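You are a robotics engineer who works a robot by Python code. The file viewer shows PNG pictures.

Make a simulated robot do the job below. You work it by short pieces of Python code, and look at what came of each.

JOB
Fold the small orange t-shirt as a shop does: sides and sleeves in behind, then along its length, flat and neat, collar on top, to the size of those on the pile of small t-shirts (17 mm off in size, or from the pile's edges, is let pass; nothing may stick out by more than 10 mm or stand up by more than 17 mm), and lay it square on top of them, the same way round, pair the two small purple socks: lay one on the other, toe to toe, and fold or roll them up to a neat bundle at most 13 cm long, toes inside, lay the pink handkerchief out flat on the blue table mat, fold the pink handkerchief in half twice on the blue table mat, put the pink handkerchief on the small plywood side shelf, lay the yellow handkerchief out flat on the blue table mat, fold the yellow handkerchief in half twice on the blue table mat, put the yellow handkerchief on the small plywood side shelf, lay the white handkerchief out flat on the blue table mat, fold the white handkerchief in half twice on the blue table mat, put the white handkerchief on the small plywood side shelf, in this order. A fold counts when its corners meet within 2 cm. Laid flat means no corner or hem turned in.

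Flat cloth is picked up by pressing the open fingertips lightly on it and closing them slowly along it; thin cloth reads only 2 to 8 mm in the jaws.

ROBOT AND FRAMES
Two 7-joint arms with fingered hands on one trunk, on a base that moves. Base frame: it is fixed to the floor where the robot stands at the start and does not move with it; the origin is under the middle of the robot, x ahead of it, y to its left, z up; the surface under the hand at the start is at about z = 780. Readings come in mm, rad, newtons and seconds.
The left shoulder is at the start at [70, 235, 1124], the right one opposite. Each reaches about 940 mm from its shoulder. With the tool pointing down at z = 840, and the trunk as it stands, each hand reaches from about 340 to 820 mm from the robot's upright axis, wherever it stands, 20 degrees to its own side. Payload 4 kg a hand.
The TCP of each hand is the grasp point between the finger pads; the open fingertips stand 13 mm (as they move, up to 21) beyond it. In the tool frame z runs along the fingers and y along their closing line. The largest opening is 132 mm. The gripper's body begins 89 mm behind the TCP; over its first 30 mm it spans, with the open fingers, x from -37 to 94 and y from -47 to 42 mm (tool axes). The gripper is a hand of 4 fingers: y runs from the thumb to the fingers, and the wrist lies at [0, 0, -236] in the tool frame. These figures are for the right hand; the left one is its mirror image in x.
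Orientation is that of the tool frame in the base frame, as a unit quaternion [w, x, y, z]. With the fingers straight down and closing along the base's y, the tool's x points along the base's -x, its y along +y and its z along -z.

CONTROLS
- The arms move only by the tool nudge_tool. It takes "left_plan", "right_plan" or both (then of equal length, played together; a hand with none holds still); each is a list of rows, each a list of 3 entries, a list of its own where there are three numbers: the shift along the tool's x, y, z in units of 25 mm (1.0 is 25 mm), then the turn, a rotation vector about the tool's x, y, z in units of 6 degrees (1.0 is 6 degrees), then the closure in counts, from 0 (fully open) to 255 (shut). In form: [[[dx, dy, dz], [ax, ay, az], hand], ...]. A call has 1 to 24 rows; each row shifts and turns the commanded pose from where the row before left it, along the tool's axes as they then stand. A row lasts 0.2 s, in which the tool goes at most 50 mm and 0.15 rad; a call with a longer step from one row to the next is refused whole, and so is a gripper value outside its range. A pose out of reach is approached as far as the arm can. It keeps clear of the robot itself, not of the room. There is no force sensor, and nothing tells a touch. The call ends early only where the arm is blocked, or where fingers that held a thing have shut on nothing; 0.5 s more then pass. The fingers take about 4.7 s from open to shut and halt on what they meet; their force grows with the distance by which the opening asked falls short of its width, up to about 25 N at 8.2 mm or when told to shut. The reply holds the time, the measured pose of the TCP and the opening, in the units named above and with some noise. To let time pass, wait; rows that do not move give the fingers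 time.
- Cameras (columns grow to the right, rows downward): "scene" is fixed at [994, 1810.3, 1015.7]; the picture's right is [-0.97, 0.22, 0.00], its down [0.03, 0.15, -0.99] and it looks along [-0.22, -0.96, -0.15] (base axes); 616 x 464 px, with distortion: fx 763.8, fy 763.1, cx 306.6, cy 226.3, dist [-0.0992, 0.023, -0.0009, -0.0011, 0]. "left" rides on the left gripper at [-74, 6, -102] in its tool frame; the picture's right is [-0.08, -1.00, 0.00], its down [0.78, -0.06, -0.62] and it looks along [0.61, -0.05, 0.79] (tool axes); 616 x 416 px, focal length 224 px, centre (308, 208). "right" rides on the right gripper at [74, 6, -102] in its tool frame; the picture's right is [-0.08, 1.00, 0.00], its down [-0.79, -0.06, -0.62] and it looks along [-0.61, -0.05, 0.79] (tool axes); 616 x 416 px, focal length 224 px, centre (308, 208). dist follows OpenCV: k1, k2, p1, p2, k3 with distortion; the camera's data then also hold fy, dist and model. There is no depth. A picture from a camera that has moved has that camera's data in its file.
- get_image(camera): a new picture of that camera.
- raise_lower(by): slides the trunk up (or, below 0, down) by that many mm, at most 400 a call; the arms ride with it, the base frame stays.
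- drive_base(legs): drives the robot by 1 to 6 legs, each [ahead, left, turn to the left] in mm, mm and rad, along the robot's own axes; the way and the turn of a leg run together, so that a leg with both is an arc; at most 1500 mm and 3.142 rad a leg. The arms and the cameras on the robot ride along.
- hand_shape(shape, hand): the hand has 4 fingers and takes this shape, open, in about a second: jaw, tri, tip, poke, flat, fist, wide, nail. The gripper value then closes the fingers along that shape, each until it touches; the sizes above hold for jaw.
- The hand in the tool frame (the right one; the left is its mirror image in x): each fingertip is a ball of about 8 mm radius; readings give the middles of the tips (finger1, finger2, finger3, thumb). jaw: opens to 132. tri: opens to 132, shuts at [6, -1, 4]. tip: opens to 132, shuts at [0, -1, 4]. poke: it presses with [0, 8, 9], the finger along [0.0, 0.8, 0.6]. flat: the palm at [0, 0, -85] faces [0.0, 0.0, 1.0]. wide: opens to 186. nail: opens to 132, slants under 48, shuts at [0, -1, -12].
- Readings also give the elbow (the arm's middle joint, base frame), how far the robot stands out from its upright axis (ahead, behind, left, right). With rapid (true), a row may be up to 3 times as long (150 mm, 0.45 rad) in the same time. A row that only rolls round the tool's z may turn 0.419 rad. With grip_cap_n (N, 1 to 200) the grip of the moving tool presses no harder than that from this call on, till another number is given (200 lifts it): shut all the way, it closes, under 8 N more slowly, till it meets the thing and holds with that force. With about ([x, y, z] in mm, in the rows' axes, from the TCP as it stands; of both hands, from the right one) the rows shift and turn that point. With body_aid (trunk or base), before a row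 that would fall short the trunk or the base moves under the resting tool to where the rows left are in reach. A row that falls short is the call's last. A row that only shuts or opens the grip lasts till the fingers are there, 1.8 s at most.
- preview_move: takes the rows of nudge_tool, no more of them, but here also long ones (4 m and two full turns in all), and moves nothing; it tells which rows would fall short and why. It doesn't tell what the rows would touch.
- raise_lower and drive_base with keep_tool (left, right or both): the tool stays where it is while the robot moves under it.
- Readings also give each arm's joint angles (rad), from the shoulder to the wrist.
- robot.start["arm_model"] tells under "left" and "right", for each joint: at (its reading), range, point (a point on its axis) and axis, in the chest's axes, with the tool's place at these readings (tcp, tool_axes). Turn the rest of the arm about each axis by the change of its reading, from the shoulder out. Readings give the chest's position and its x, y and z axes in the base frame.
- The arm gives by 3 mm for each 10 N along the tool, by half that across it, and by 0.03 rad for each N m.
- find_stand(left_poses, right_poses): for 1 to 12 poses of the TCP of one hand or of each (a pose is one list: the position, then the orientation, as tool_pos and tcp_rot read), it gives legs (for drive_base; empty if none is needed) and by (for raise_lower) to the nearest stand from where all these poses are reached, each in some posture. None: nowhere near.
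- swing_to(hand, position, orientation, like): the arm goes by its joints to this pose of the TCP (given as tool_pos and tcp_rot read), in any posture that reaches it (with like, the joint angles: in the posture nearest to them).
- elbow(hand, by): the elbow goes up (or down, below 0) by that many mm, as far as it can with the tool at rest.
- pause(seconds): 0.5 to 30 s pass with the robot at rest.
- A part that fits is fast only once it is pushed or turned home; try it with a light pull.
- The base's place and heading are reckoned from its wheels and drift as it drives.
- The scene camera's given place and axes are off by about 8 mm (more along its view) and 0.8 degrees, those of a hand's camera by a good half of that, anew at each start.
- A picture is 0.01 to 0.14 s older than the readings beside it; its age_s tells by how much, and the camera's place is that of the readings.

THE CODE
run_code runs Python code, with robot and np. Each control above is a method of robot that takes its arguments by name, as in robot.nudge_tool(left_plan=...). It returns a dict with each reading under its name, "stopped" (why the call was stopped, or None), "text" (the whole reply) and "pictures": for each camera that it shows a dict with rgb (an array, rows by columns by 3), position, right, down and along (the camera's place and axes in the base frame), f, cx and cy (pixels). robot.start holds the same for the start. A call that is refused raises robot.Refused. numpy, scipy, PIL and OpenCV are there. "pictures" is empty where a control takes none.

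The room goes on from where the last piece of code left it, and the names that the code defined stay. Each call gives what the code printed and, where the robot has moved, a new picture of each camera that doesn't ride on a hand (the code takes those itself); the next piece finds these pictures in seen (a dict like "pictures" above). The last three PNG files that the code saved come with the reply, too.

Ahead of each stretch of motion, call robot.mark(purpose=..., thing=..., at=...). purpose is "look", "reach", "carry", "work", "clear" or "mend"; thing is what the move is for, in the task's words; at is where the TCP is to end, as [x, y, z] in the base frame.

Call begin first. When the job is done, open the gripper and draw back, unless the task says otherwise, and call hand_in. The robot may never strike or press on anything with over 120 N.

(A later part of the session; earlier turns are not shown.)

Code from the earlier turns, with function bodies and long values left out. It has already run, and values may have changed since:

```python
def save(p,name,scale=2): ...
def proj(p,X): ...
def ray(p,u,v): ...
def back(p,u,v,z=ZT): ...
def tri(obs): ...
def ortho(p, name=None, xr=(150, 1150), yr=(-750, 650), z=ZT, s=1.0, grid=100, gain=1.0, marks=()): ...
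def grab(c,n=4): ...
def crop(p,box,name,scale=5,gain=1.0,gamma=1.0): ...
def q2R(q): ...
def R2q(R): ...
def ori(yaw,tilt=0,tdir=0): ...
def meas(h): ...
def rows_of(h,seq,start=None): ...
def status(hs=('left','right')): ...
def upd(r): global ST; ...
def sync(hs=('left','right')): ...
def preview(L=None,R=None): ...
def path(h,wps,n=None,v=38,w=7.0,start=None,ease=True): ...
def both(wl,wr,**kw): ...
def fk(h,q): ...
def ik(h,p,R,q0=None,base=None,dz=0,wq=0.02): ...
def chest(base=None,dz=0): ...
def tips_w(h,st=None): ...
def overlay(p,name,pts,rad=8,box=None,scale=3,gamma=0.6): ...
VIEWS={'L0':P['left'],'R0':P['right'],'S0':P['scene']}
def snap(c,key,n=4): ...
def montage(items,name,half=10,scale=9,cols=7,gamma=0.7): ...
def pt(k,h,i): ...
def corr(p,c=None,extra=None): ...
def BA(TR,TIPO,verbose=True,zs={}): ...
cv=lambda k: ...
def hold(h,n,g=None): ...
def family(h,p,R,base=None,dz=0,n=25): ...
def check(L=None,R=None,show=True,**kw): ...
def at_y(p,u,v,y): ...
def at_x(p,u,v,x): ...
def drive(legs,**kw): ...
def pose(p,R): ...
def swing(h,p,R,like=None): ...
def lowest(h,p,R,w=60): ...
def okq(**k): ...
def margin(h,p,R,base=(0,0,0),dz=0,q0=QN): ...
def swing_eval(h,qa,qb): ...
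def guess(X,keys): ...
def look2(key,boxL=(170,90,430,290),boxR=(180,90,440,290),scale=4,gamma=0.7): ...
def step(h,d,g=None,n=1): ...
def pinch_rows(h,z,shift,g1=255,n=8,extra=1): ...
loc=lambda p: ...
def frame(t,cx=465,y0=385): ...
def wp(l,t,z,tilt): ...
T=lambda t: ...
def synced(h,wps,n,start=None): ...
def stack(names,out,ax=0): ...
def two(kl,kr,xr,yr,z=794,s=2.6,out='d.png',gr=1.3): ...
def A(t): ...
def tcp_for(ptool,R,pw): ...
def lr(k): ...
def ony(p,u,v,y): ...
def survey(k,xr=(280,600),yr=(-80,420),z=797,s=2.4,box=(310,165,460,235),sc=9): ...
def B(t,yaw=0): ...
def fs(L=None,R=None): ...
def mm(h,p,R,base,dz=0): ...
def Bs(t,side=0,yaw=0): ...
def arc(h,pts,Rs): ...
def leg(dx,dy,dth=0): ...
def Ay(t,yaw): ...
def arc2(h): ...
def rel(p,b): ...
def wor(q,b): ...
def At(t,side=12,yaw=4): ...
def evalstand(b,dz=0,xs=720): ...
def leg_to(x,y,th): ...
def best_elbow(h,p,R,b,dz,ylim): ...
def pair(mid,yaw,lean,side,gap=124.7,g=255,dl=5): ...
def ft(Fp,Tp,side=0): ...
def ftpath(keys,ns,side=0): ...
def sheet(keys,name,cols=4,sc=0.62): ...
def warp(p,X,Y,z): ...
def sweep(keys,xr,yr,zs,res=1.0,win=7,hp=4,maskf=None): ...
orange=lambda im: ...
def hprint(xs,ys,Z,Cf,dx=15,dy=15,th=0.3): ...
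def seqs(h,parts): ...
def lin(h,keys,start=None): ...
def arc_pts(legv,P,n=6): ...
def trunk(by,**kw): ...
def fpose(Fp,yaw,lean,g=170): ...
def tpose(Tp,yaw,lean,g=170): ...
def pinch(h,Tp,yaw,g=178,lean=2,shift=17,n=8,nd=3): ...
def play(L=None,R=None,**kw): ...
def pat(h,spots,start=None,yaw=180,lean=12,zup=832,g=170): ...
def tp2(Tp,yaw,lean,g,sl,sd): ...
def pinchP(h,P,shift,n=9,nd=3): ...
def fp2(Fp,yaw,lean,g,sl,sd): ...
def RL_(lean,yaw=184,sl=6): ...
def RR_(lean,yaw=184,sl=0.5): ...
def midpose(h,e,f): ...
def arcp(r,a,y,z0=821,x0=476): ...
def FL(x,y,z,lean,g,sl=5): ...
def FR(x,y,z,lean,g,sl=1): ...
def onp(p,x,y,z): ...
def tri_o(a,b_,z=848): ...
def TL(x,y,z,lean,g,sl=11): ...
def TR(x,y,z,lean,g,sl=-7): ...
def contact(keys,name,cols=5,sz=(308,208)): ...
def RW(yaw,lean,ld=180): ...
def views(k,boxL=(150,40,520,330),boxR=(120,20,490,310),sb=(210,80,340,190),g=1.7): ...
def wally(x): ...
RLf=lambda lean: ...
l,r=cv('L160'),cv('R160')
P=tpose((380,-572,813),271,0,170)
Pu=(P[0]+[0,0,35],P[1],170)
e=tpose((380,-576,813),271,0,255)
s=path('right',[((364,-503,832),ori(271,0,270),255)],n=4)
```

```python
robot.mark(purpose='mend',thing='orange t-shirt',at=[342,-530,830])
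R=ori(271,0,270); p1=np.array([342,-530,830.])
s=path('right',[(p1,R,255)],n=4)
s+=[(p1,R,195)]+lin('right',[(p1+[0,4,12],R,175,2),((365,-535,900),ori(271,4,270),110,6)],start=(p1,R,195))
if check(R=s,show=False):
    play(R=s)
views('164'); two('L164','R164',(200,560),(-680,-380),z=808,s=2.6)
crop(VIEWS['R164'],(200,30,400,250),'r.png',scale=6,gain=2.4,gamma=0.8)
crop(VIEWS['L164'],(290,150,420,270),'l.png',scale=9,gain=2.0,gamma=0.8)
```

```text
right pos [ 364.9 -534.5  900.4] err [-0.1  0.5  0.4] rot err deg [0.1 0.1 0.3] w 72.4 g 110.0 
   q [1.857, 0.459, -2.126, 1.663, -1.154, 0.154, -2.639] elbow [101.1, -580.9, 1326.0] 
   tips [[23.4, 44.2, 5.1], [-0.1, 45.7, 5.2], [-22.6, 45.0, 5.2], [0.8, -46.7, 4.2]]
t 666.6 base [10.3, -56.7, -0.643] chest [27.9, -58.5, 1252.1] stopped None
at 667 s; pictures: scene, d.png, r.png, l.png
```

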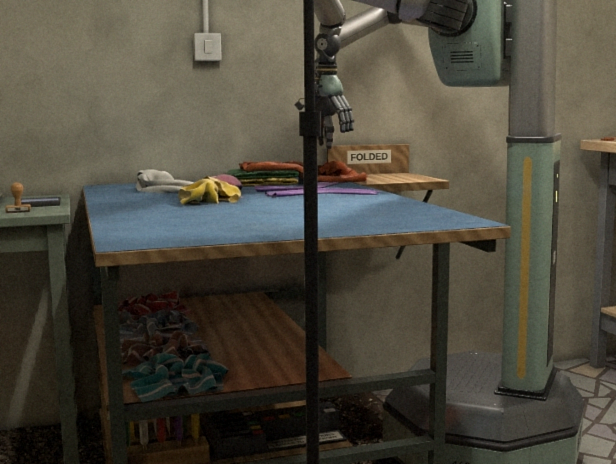

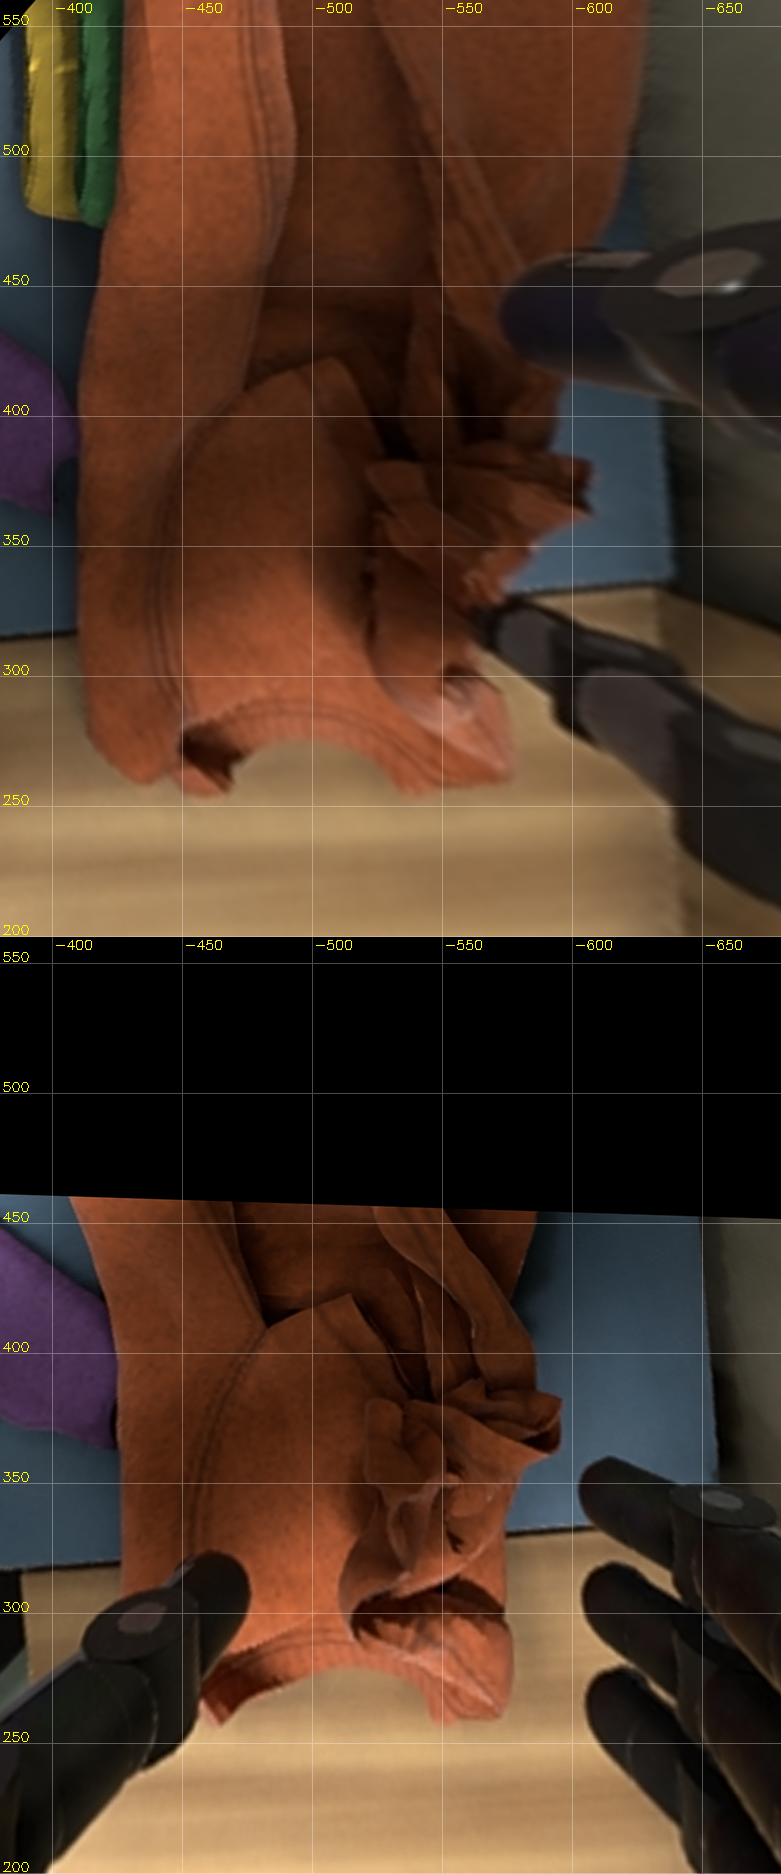

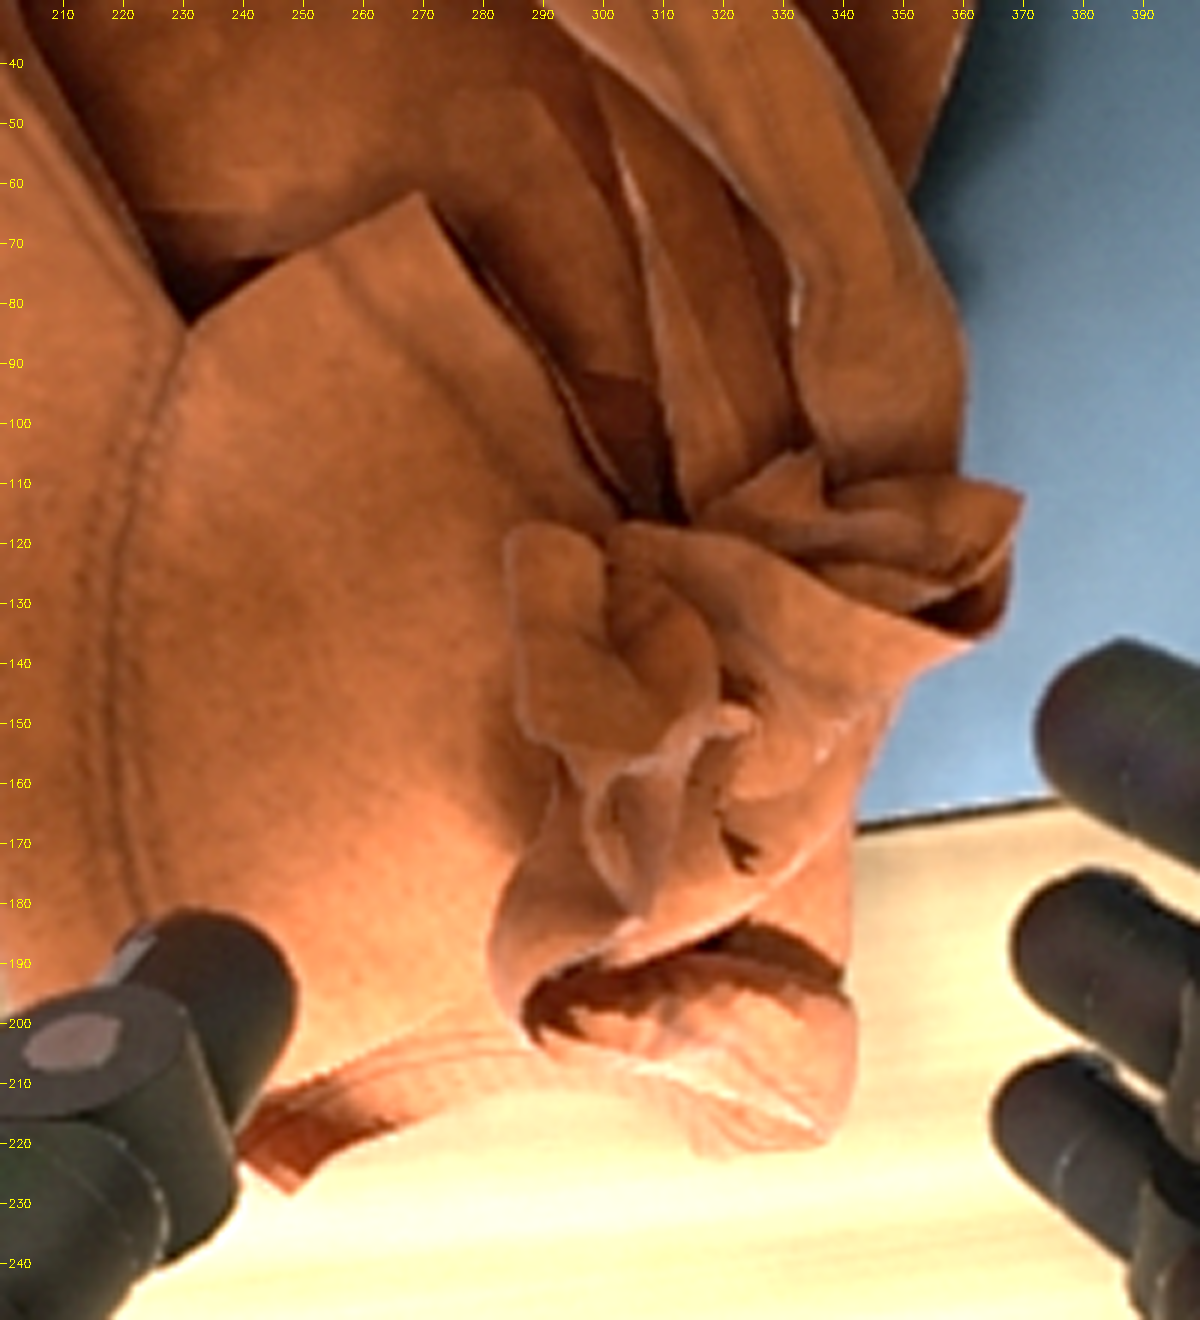

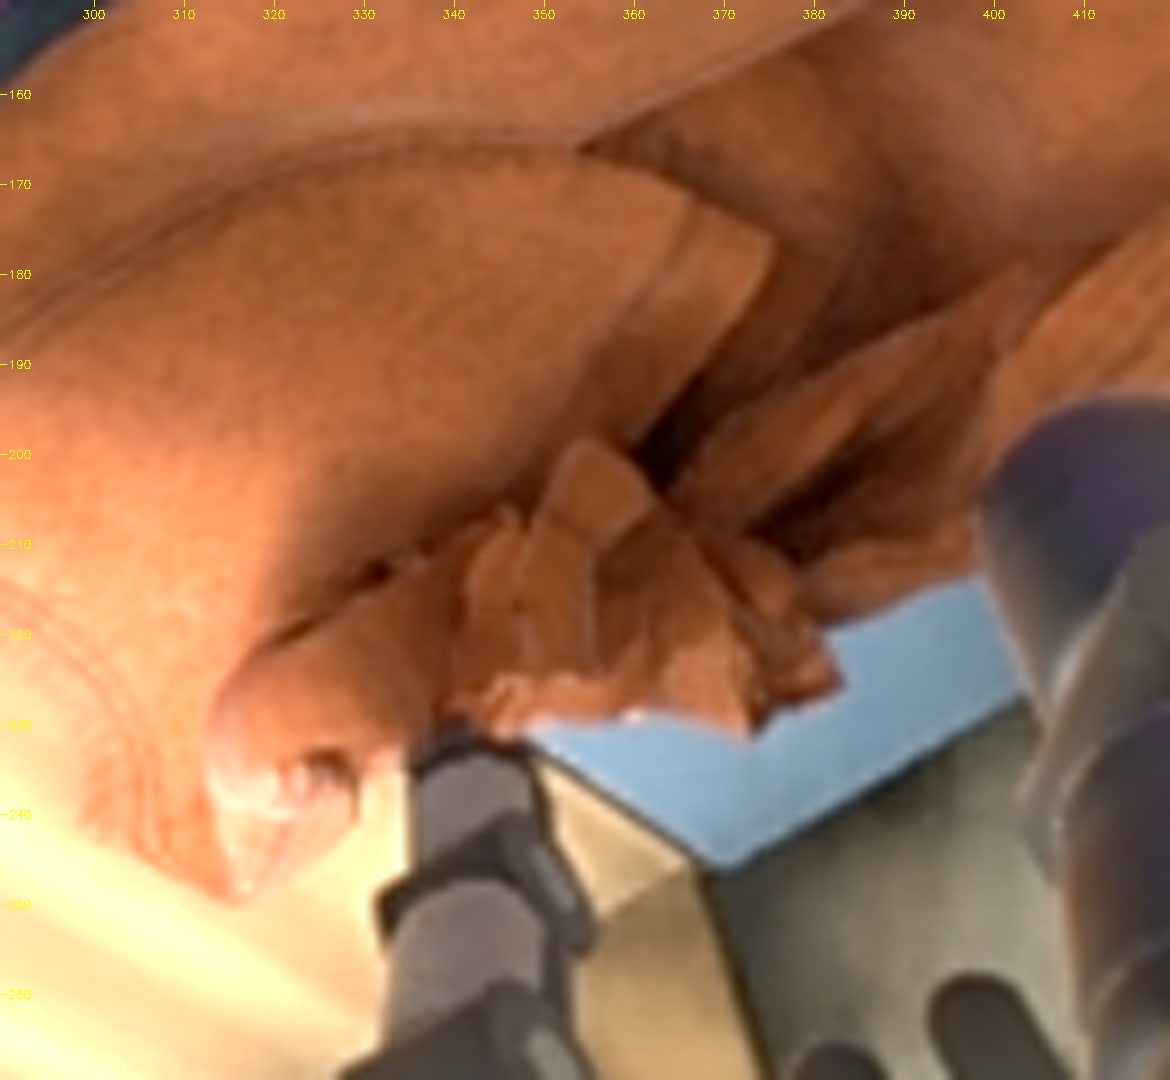

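```python
l,r=cv('L164'),cv('R164')
for nm,a,b in [('top corner',(373,231),(363,136)),('underarm corner',(383,226),(370,112)),('inner loop',(355,198),(286,117)),('armpit',(372,209),(334,104)),('ridge',(360,229),(342,150)),('shoulder',(316,250),(337,220))]:
    print(nm,tri([(l,)+a,(r,)+b]))
print(wally(375))
```

```text
top corner (array([ 368.4, -587. ,  823.7]), [array([-0.3,  0.3]), array([-0. , -0.7])])
underarm corner (array([ 385.8, -591.6,  820.5]), [array([ 0.1, -0.1]), array([-0. ,  0.4])])
inner loop (array([ 381.4, -522.7,  806. ]), [array([ 0.4, -0.3]), array([0.1, 0.9])])
armpit (array([ 387.9, -565.1,  801.7]), [array([ 0.7, -0.5]), array([-0. ,  1.7])])
ridge (array([ 355.4, -570.2,  821.3]), [array([-0.,  0.]), array([-0. , -0.1])])
shoulder (array([ 264.5, -571.1,  812.4]), [array([-0.,  0.]), array([-0., -0.])])
-689.715
at 667 s; pictures: none, as the robot has not moved
```

```python
robot.mark(purpose='reach',thing='orange t-shirt',at=[377,-579,821])
P=fp2((349,-580,815.5),181,0,186,6,271); print(P[0], P[1].apply([98,0,-102])+P[0], P[1].apply([0,0,-236])+P[0])
Pu=(P[0]+[0,3,38],P[1],186)
s=path('right',[((372,-548,892),ori(222,4,270),150),Pu],n=13)
s+=path('right',[P],n=4,start=s[-1])
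s2=lin('right',[(P[0],P[1],255,7),(P[0],P[1],255,1)],start=s[-1])
if check(R=s,show=False):
    play(R=s)
views('165',boxR=(150,60,470,330)); lr('165')
```

```text
[ 375.1 -579.   820.5] [ 376.7 -665.8  932.2] [ 374.7 -554.4 1055.2]
right pos [ 375.1 -579.1  821.6] err [-0.  -0.1  1.1] rot err deg [ 0.  -0.1  0.1] w 35.0 g 186 
   q [1.574, 0.478, -1.96, 1.414, -1.206, -0.042, -1.292] elbow [105.0, -589.0, 1239.0] 
   tips [[22.4, 26.2, 5.2], [0.0, 25.5, 4.6], [-22.5, 25.7, 4.9], [0.3, -26.6, 4.3]]
t 670.2 base [10.3, -56.7, -0.643] chest [27.9, -58.8, 1252.1] stopped None
at 670 s; pictures: scene, r.png, s.png, lr.png
```

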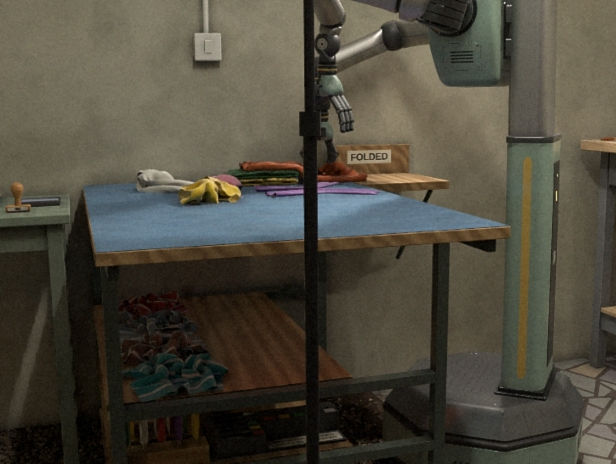

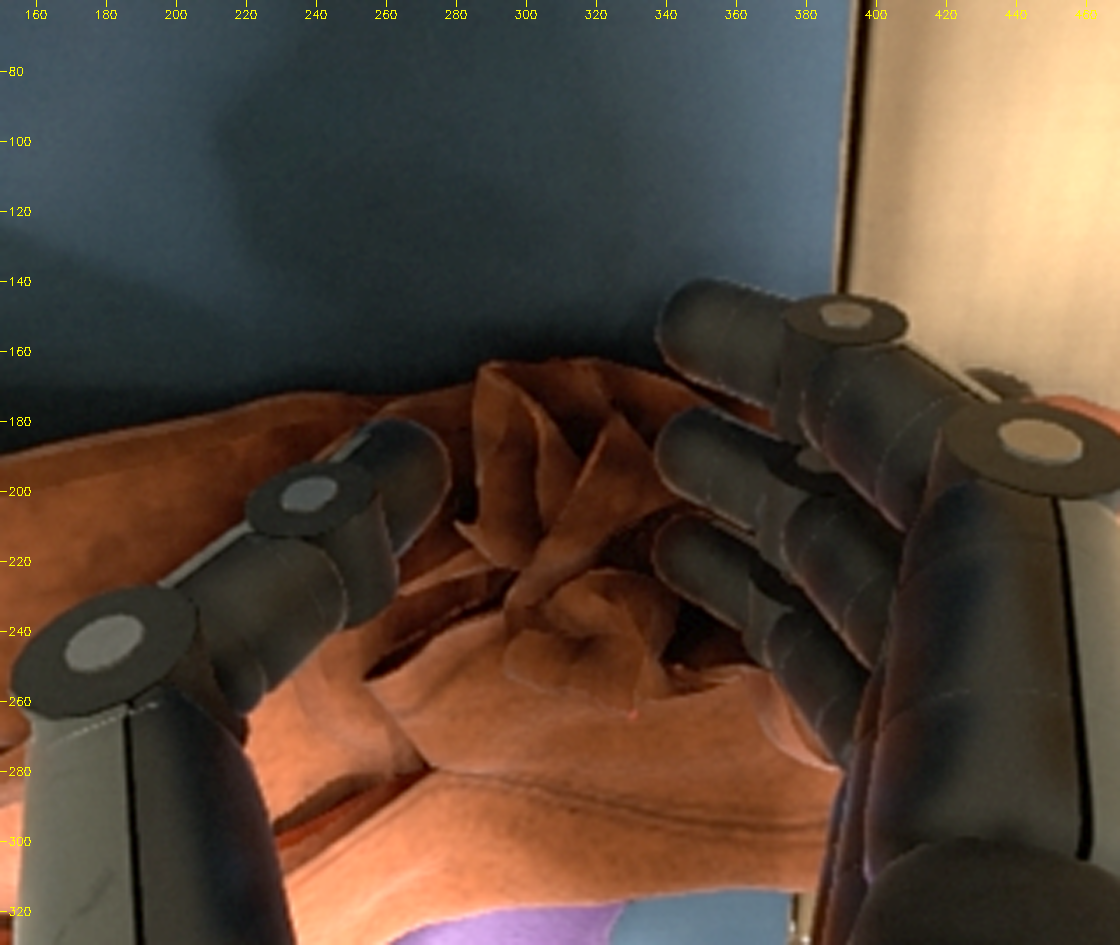

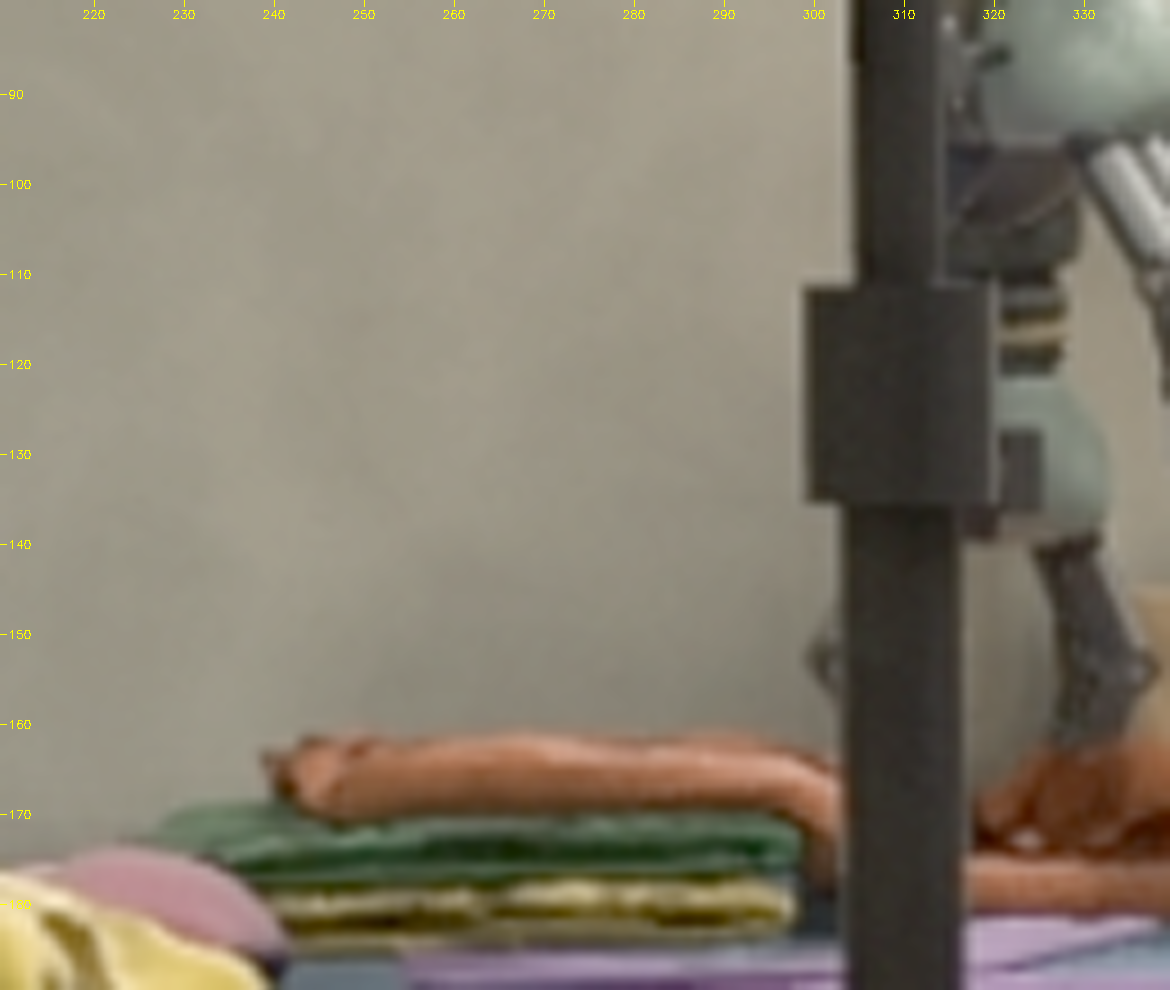

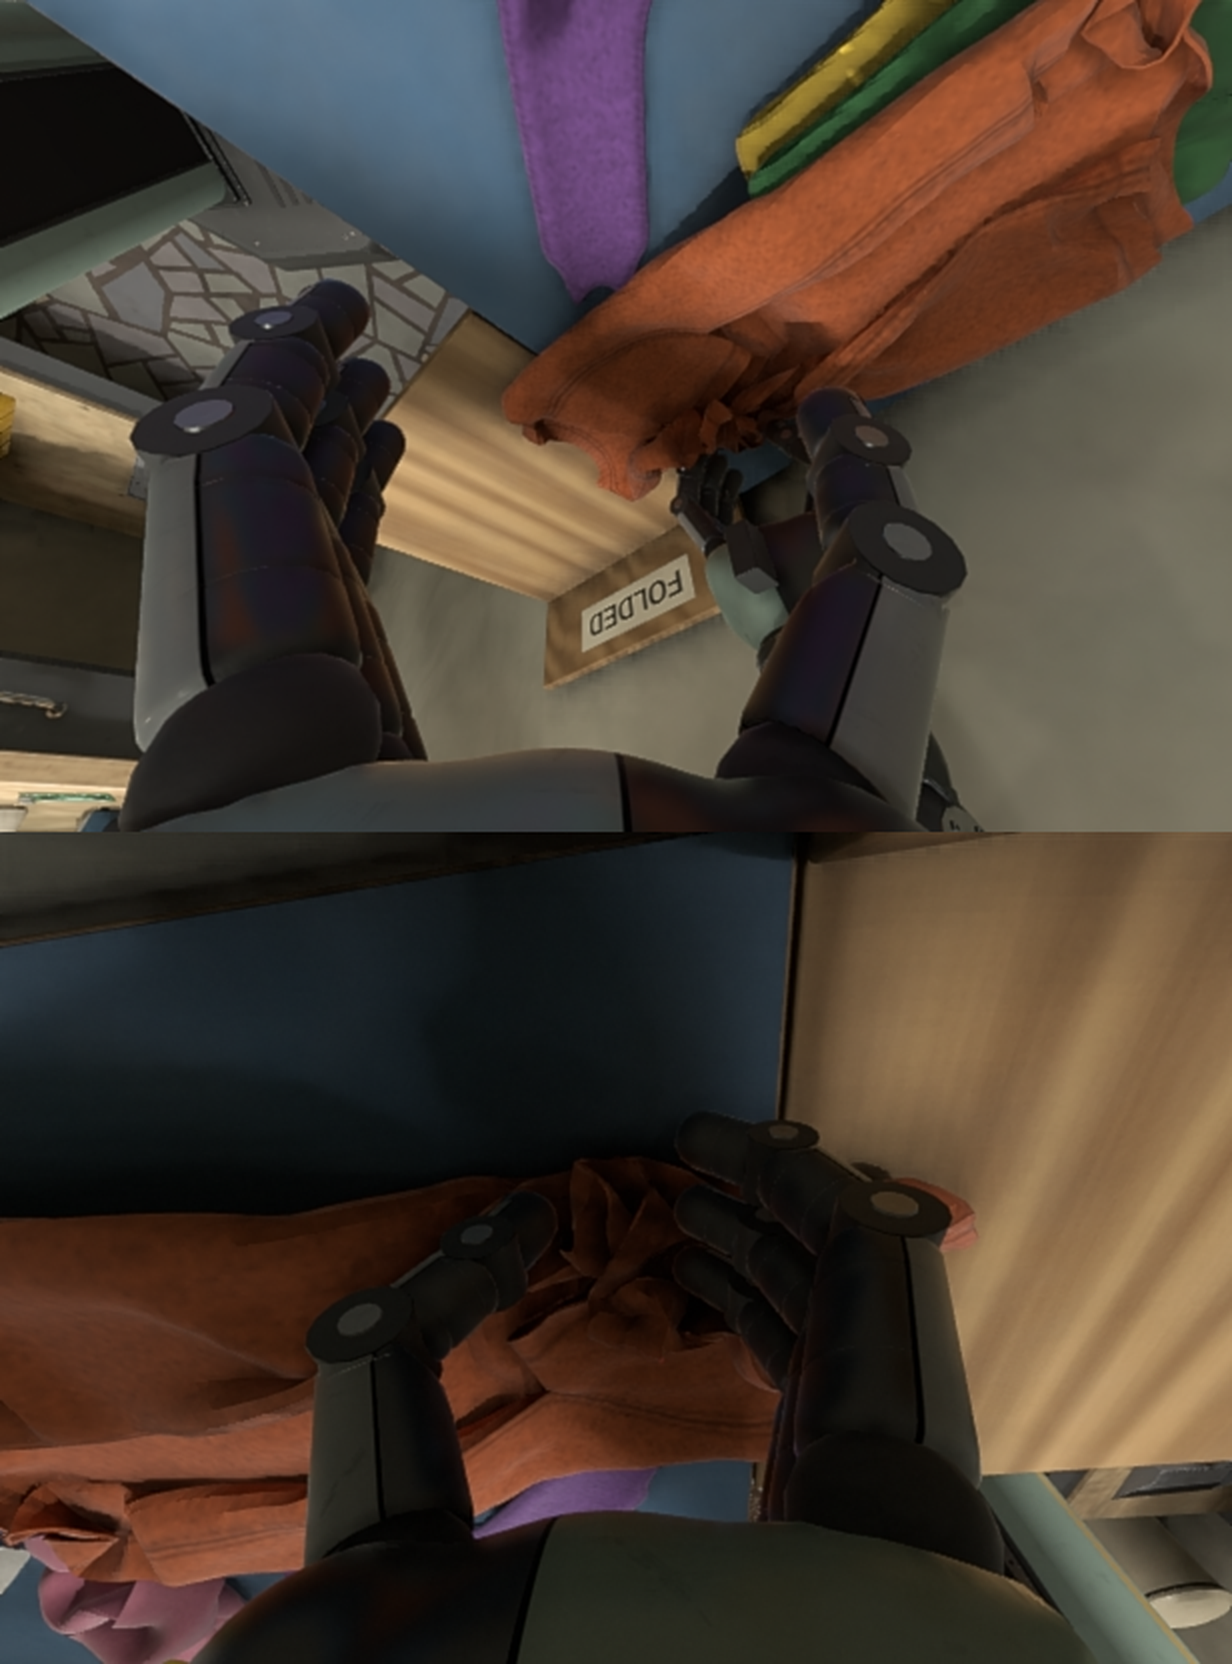

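```python
robot.mark(purpose='work',thing='orange t-shirt',at=[376,-560,895])
P1=P[0]+[2,0,-1]
s=lin('right',[(P1,P[1],255,7),(P1,P[1],255,1)])
s+=path('right',[((377,-576,855),P[1],255),((376,-560,895),P[1],255)],n=7,start=s[-1])
if check(R=s,show=False):
    play(R=s)
views('166',boxR=(150,60,470,330)); lr('166')
crop(VIEWS['L166'],(290,160,420,290),'l.png',scale=9,gain=2.0,gamma=0.8)
crop(VIEWS['S166'],(290,125,380,190),'s.png',scale=13,gamma=0.6)
```

```text
right pos [ 376.4 -558.8  896.1] err [0.4 1.2 1.1] rot err deg [ 0.  -0.3  0.1] w 0.0 g 255 
   q [1.772, 0.475, -2.021, 1.567, -1.244, 0.077, -1.161] elbow [101.9, -586.0, 1300.8] 
   tips [[23.4, -4.3, -0.3], [-0.5, 16.6, 9.1], [-23.1, -5.0, 0.3], [-0.4, 2.4, -2.6]]
t 673.9 base [10.3, -56.7, -0.643] chest [28.0, -58.4, 1251.9] stopped None
at 674 s; pictures: scene, lr.png, l.png, s.png
```

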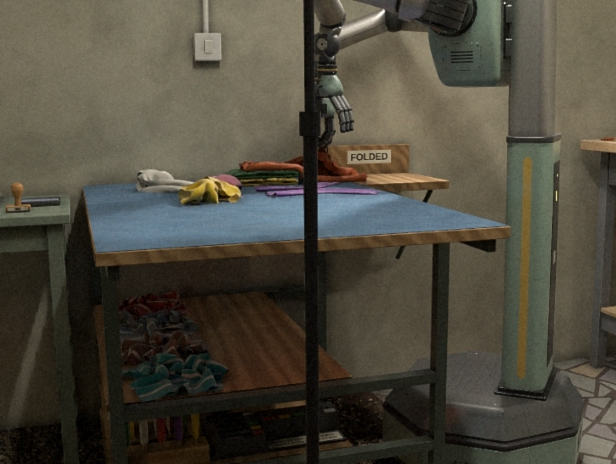

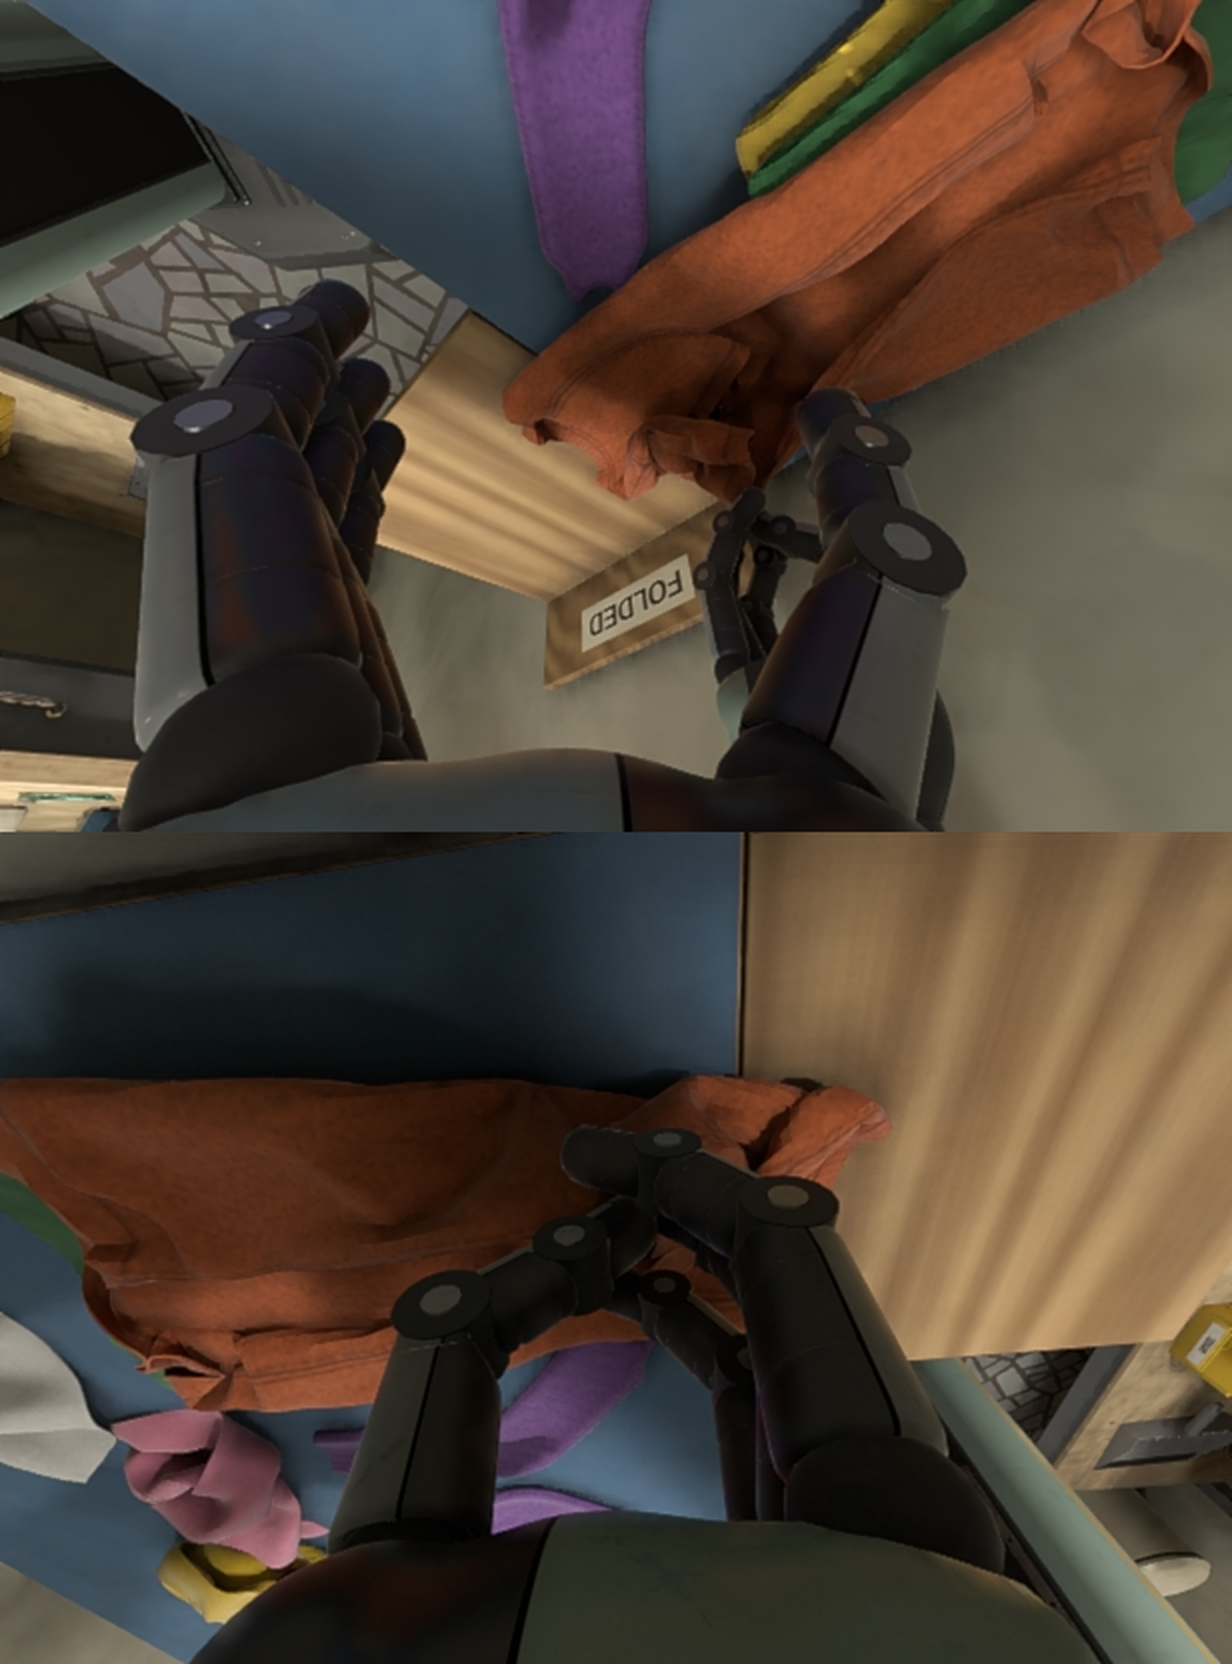

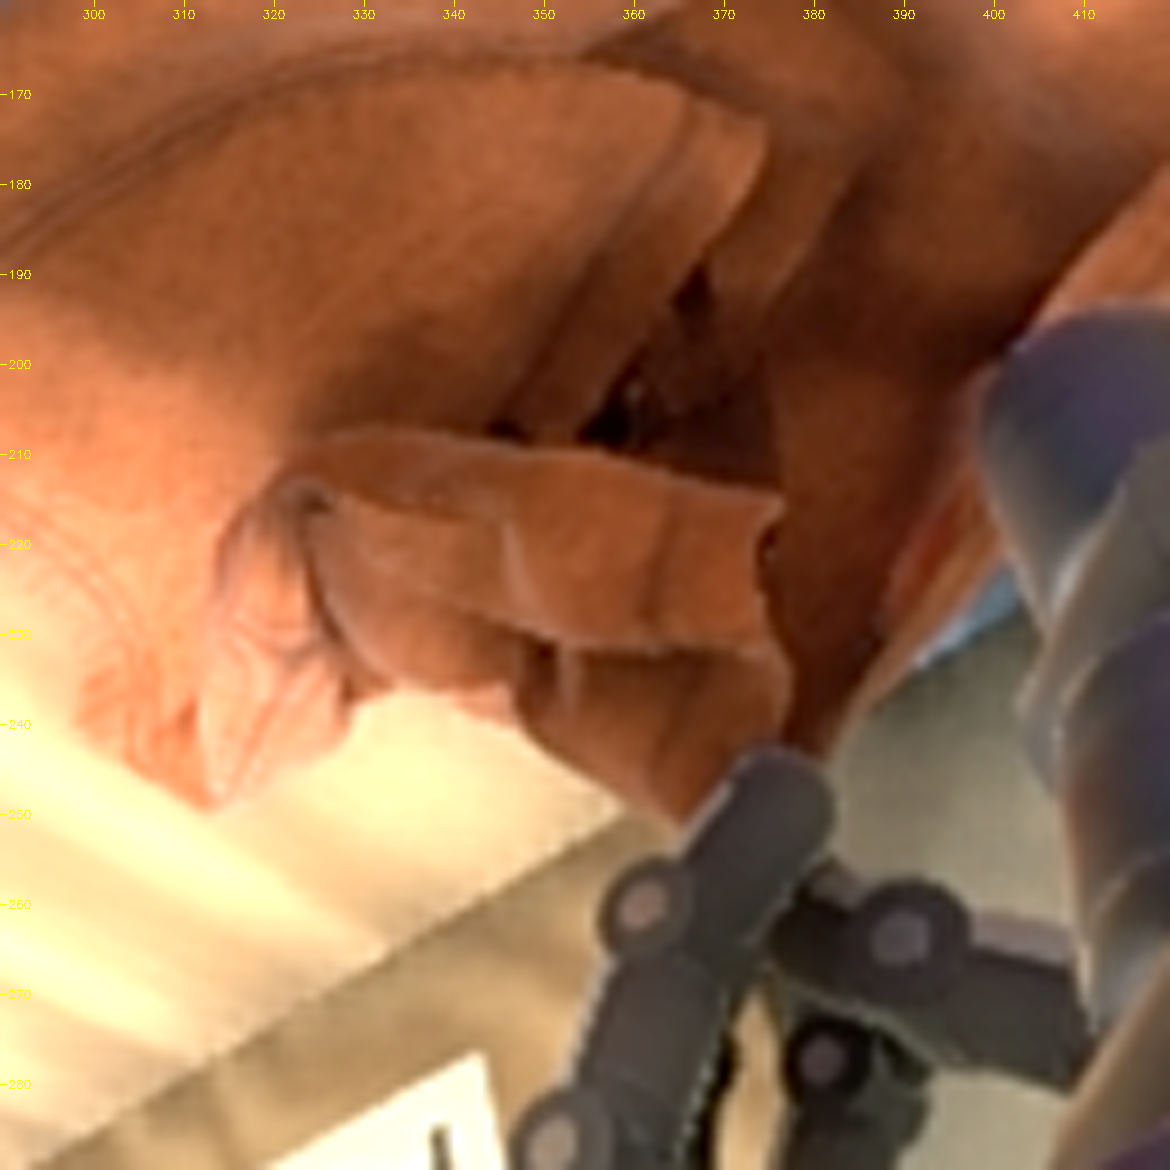

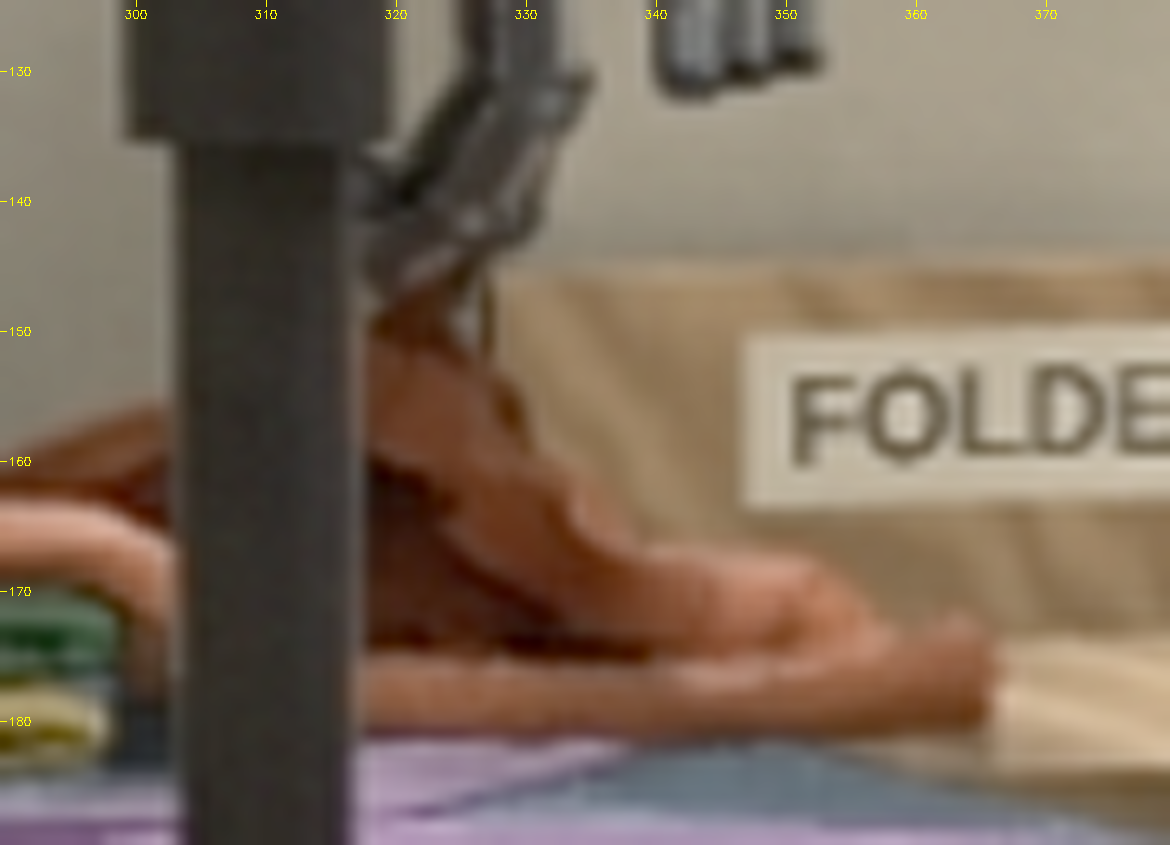

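```python
robot.mark(purpose='work',thing='orange t-shirt',at=[404,-505,842])
s=path('right',[((392,-530,876),ori(181,5,0),255),((404,-505,842),ori(181,8,0),255)],n=8)
if check(R=s,show=False):
    play(R=s)
views('167',boxR=(150,60,470,330)); lr('167')
two('L167','R167',(200,560),(-680,-380),z=805,s=2.6)
crop(VIEWS['L167'],(280,140,430,280),'l.png',scale=8,gain=2.0,gamma=0.8)
```

```text
right pos [ 403.9 -504.2  843.1] err [-0.1  0.8  1.1] rot err deg [-0.1  0.2  0.4] w 0.0 g 255 
   q [1.635, 0.485, -1.977, 1.607, -1.065, -0.024, -1.126] elbow [102.1, -589.9, 1258.0] 
   tips [[23.4, -7.8, -0.9], [-0.5, 16.6, 9.1], [-23.4, -6.7, -0.8], [0.4, 4.4, -1.9]]
t 676.2 base [10.3, -56.7, -0.643] chest [28.0, -58.6, 1251.9] stopped None
at 676 s; pictures: scene, _b.png, d.png, l.png
```

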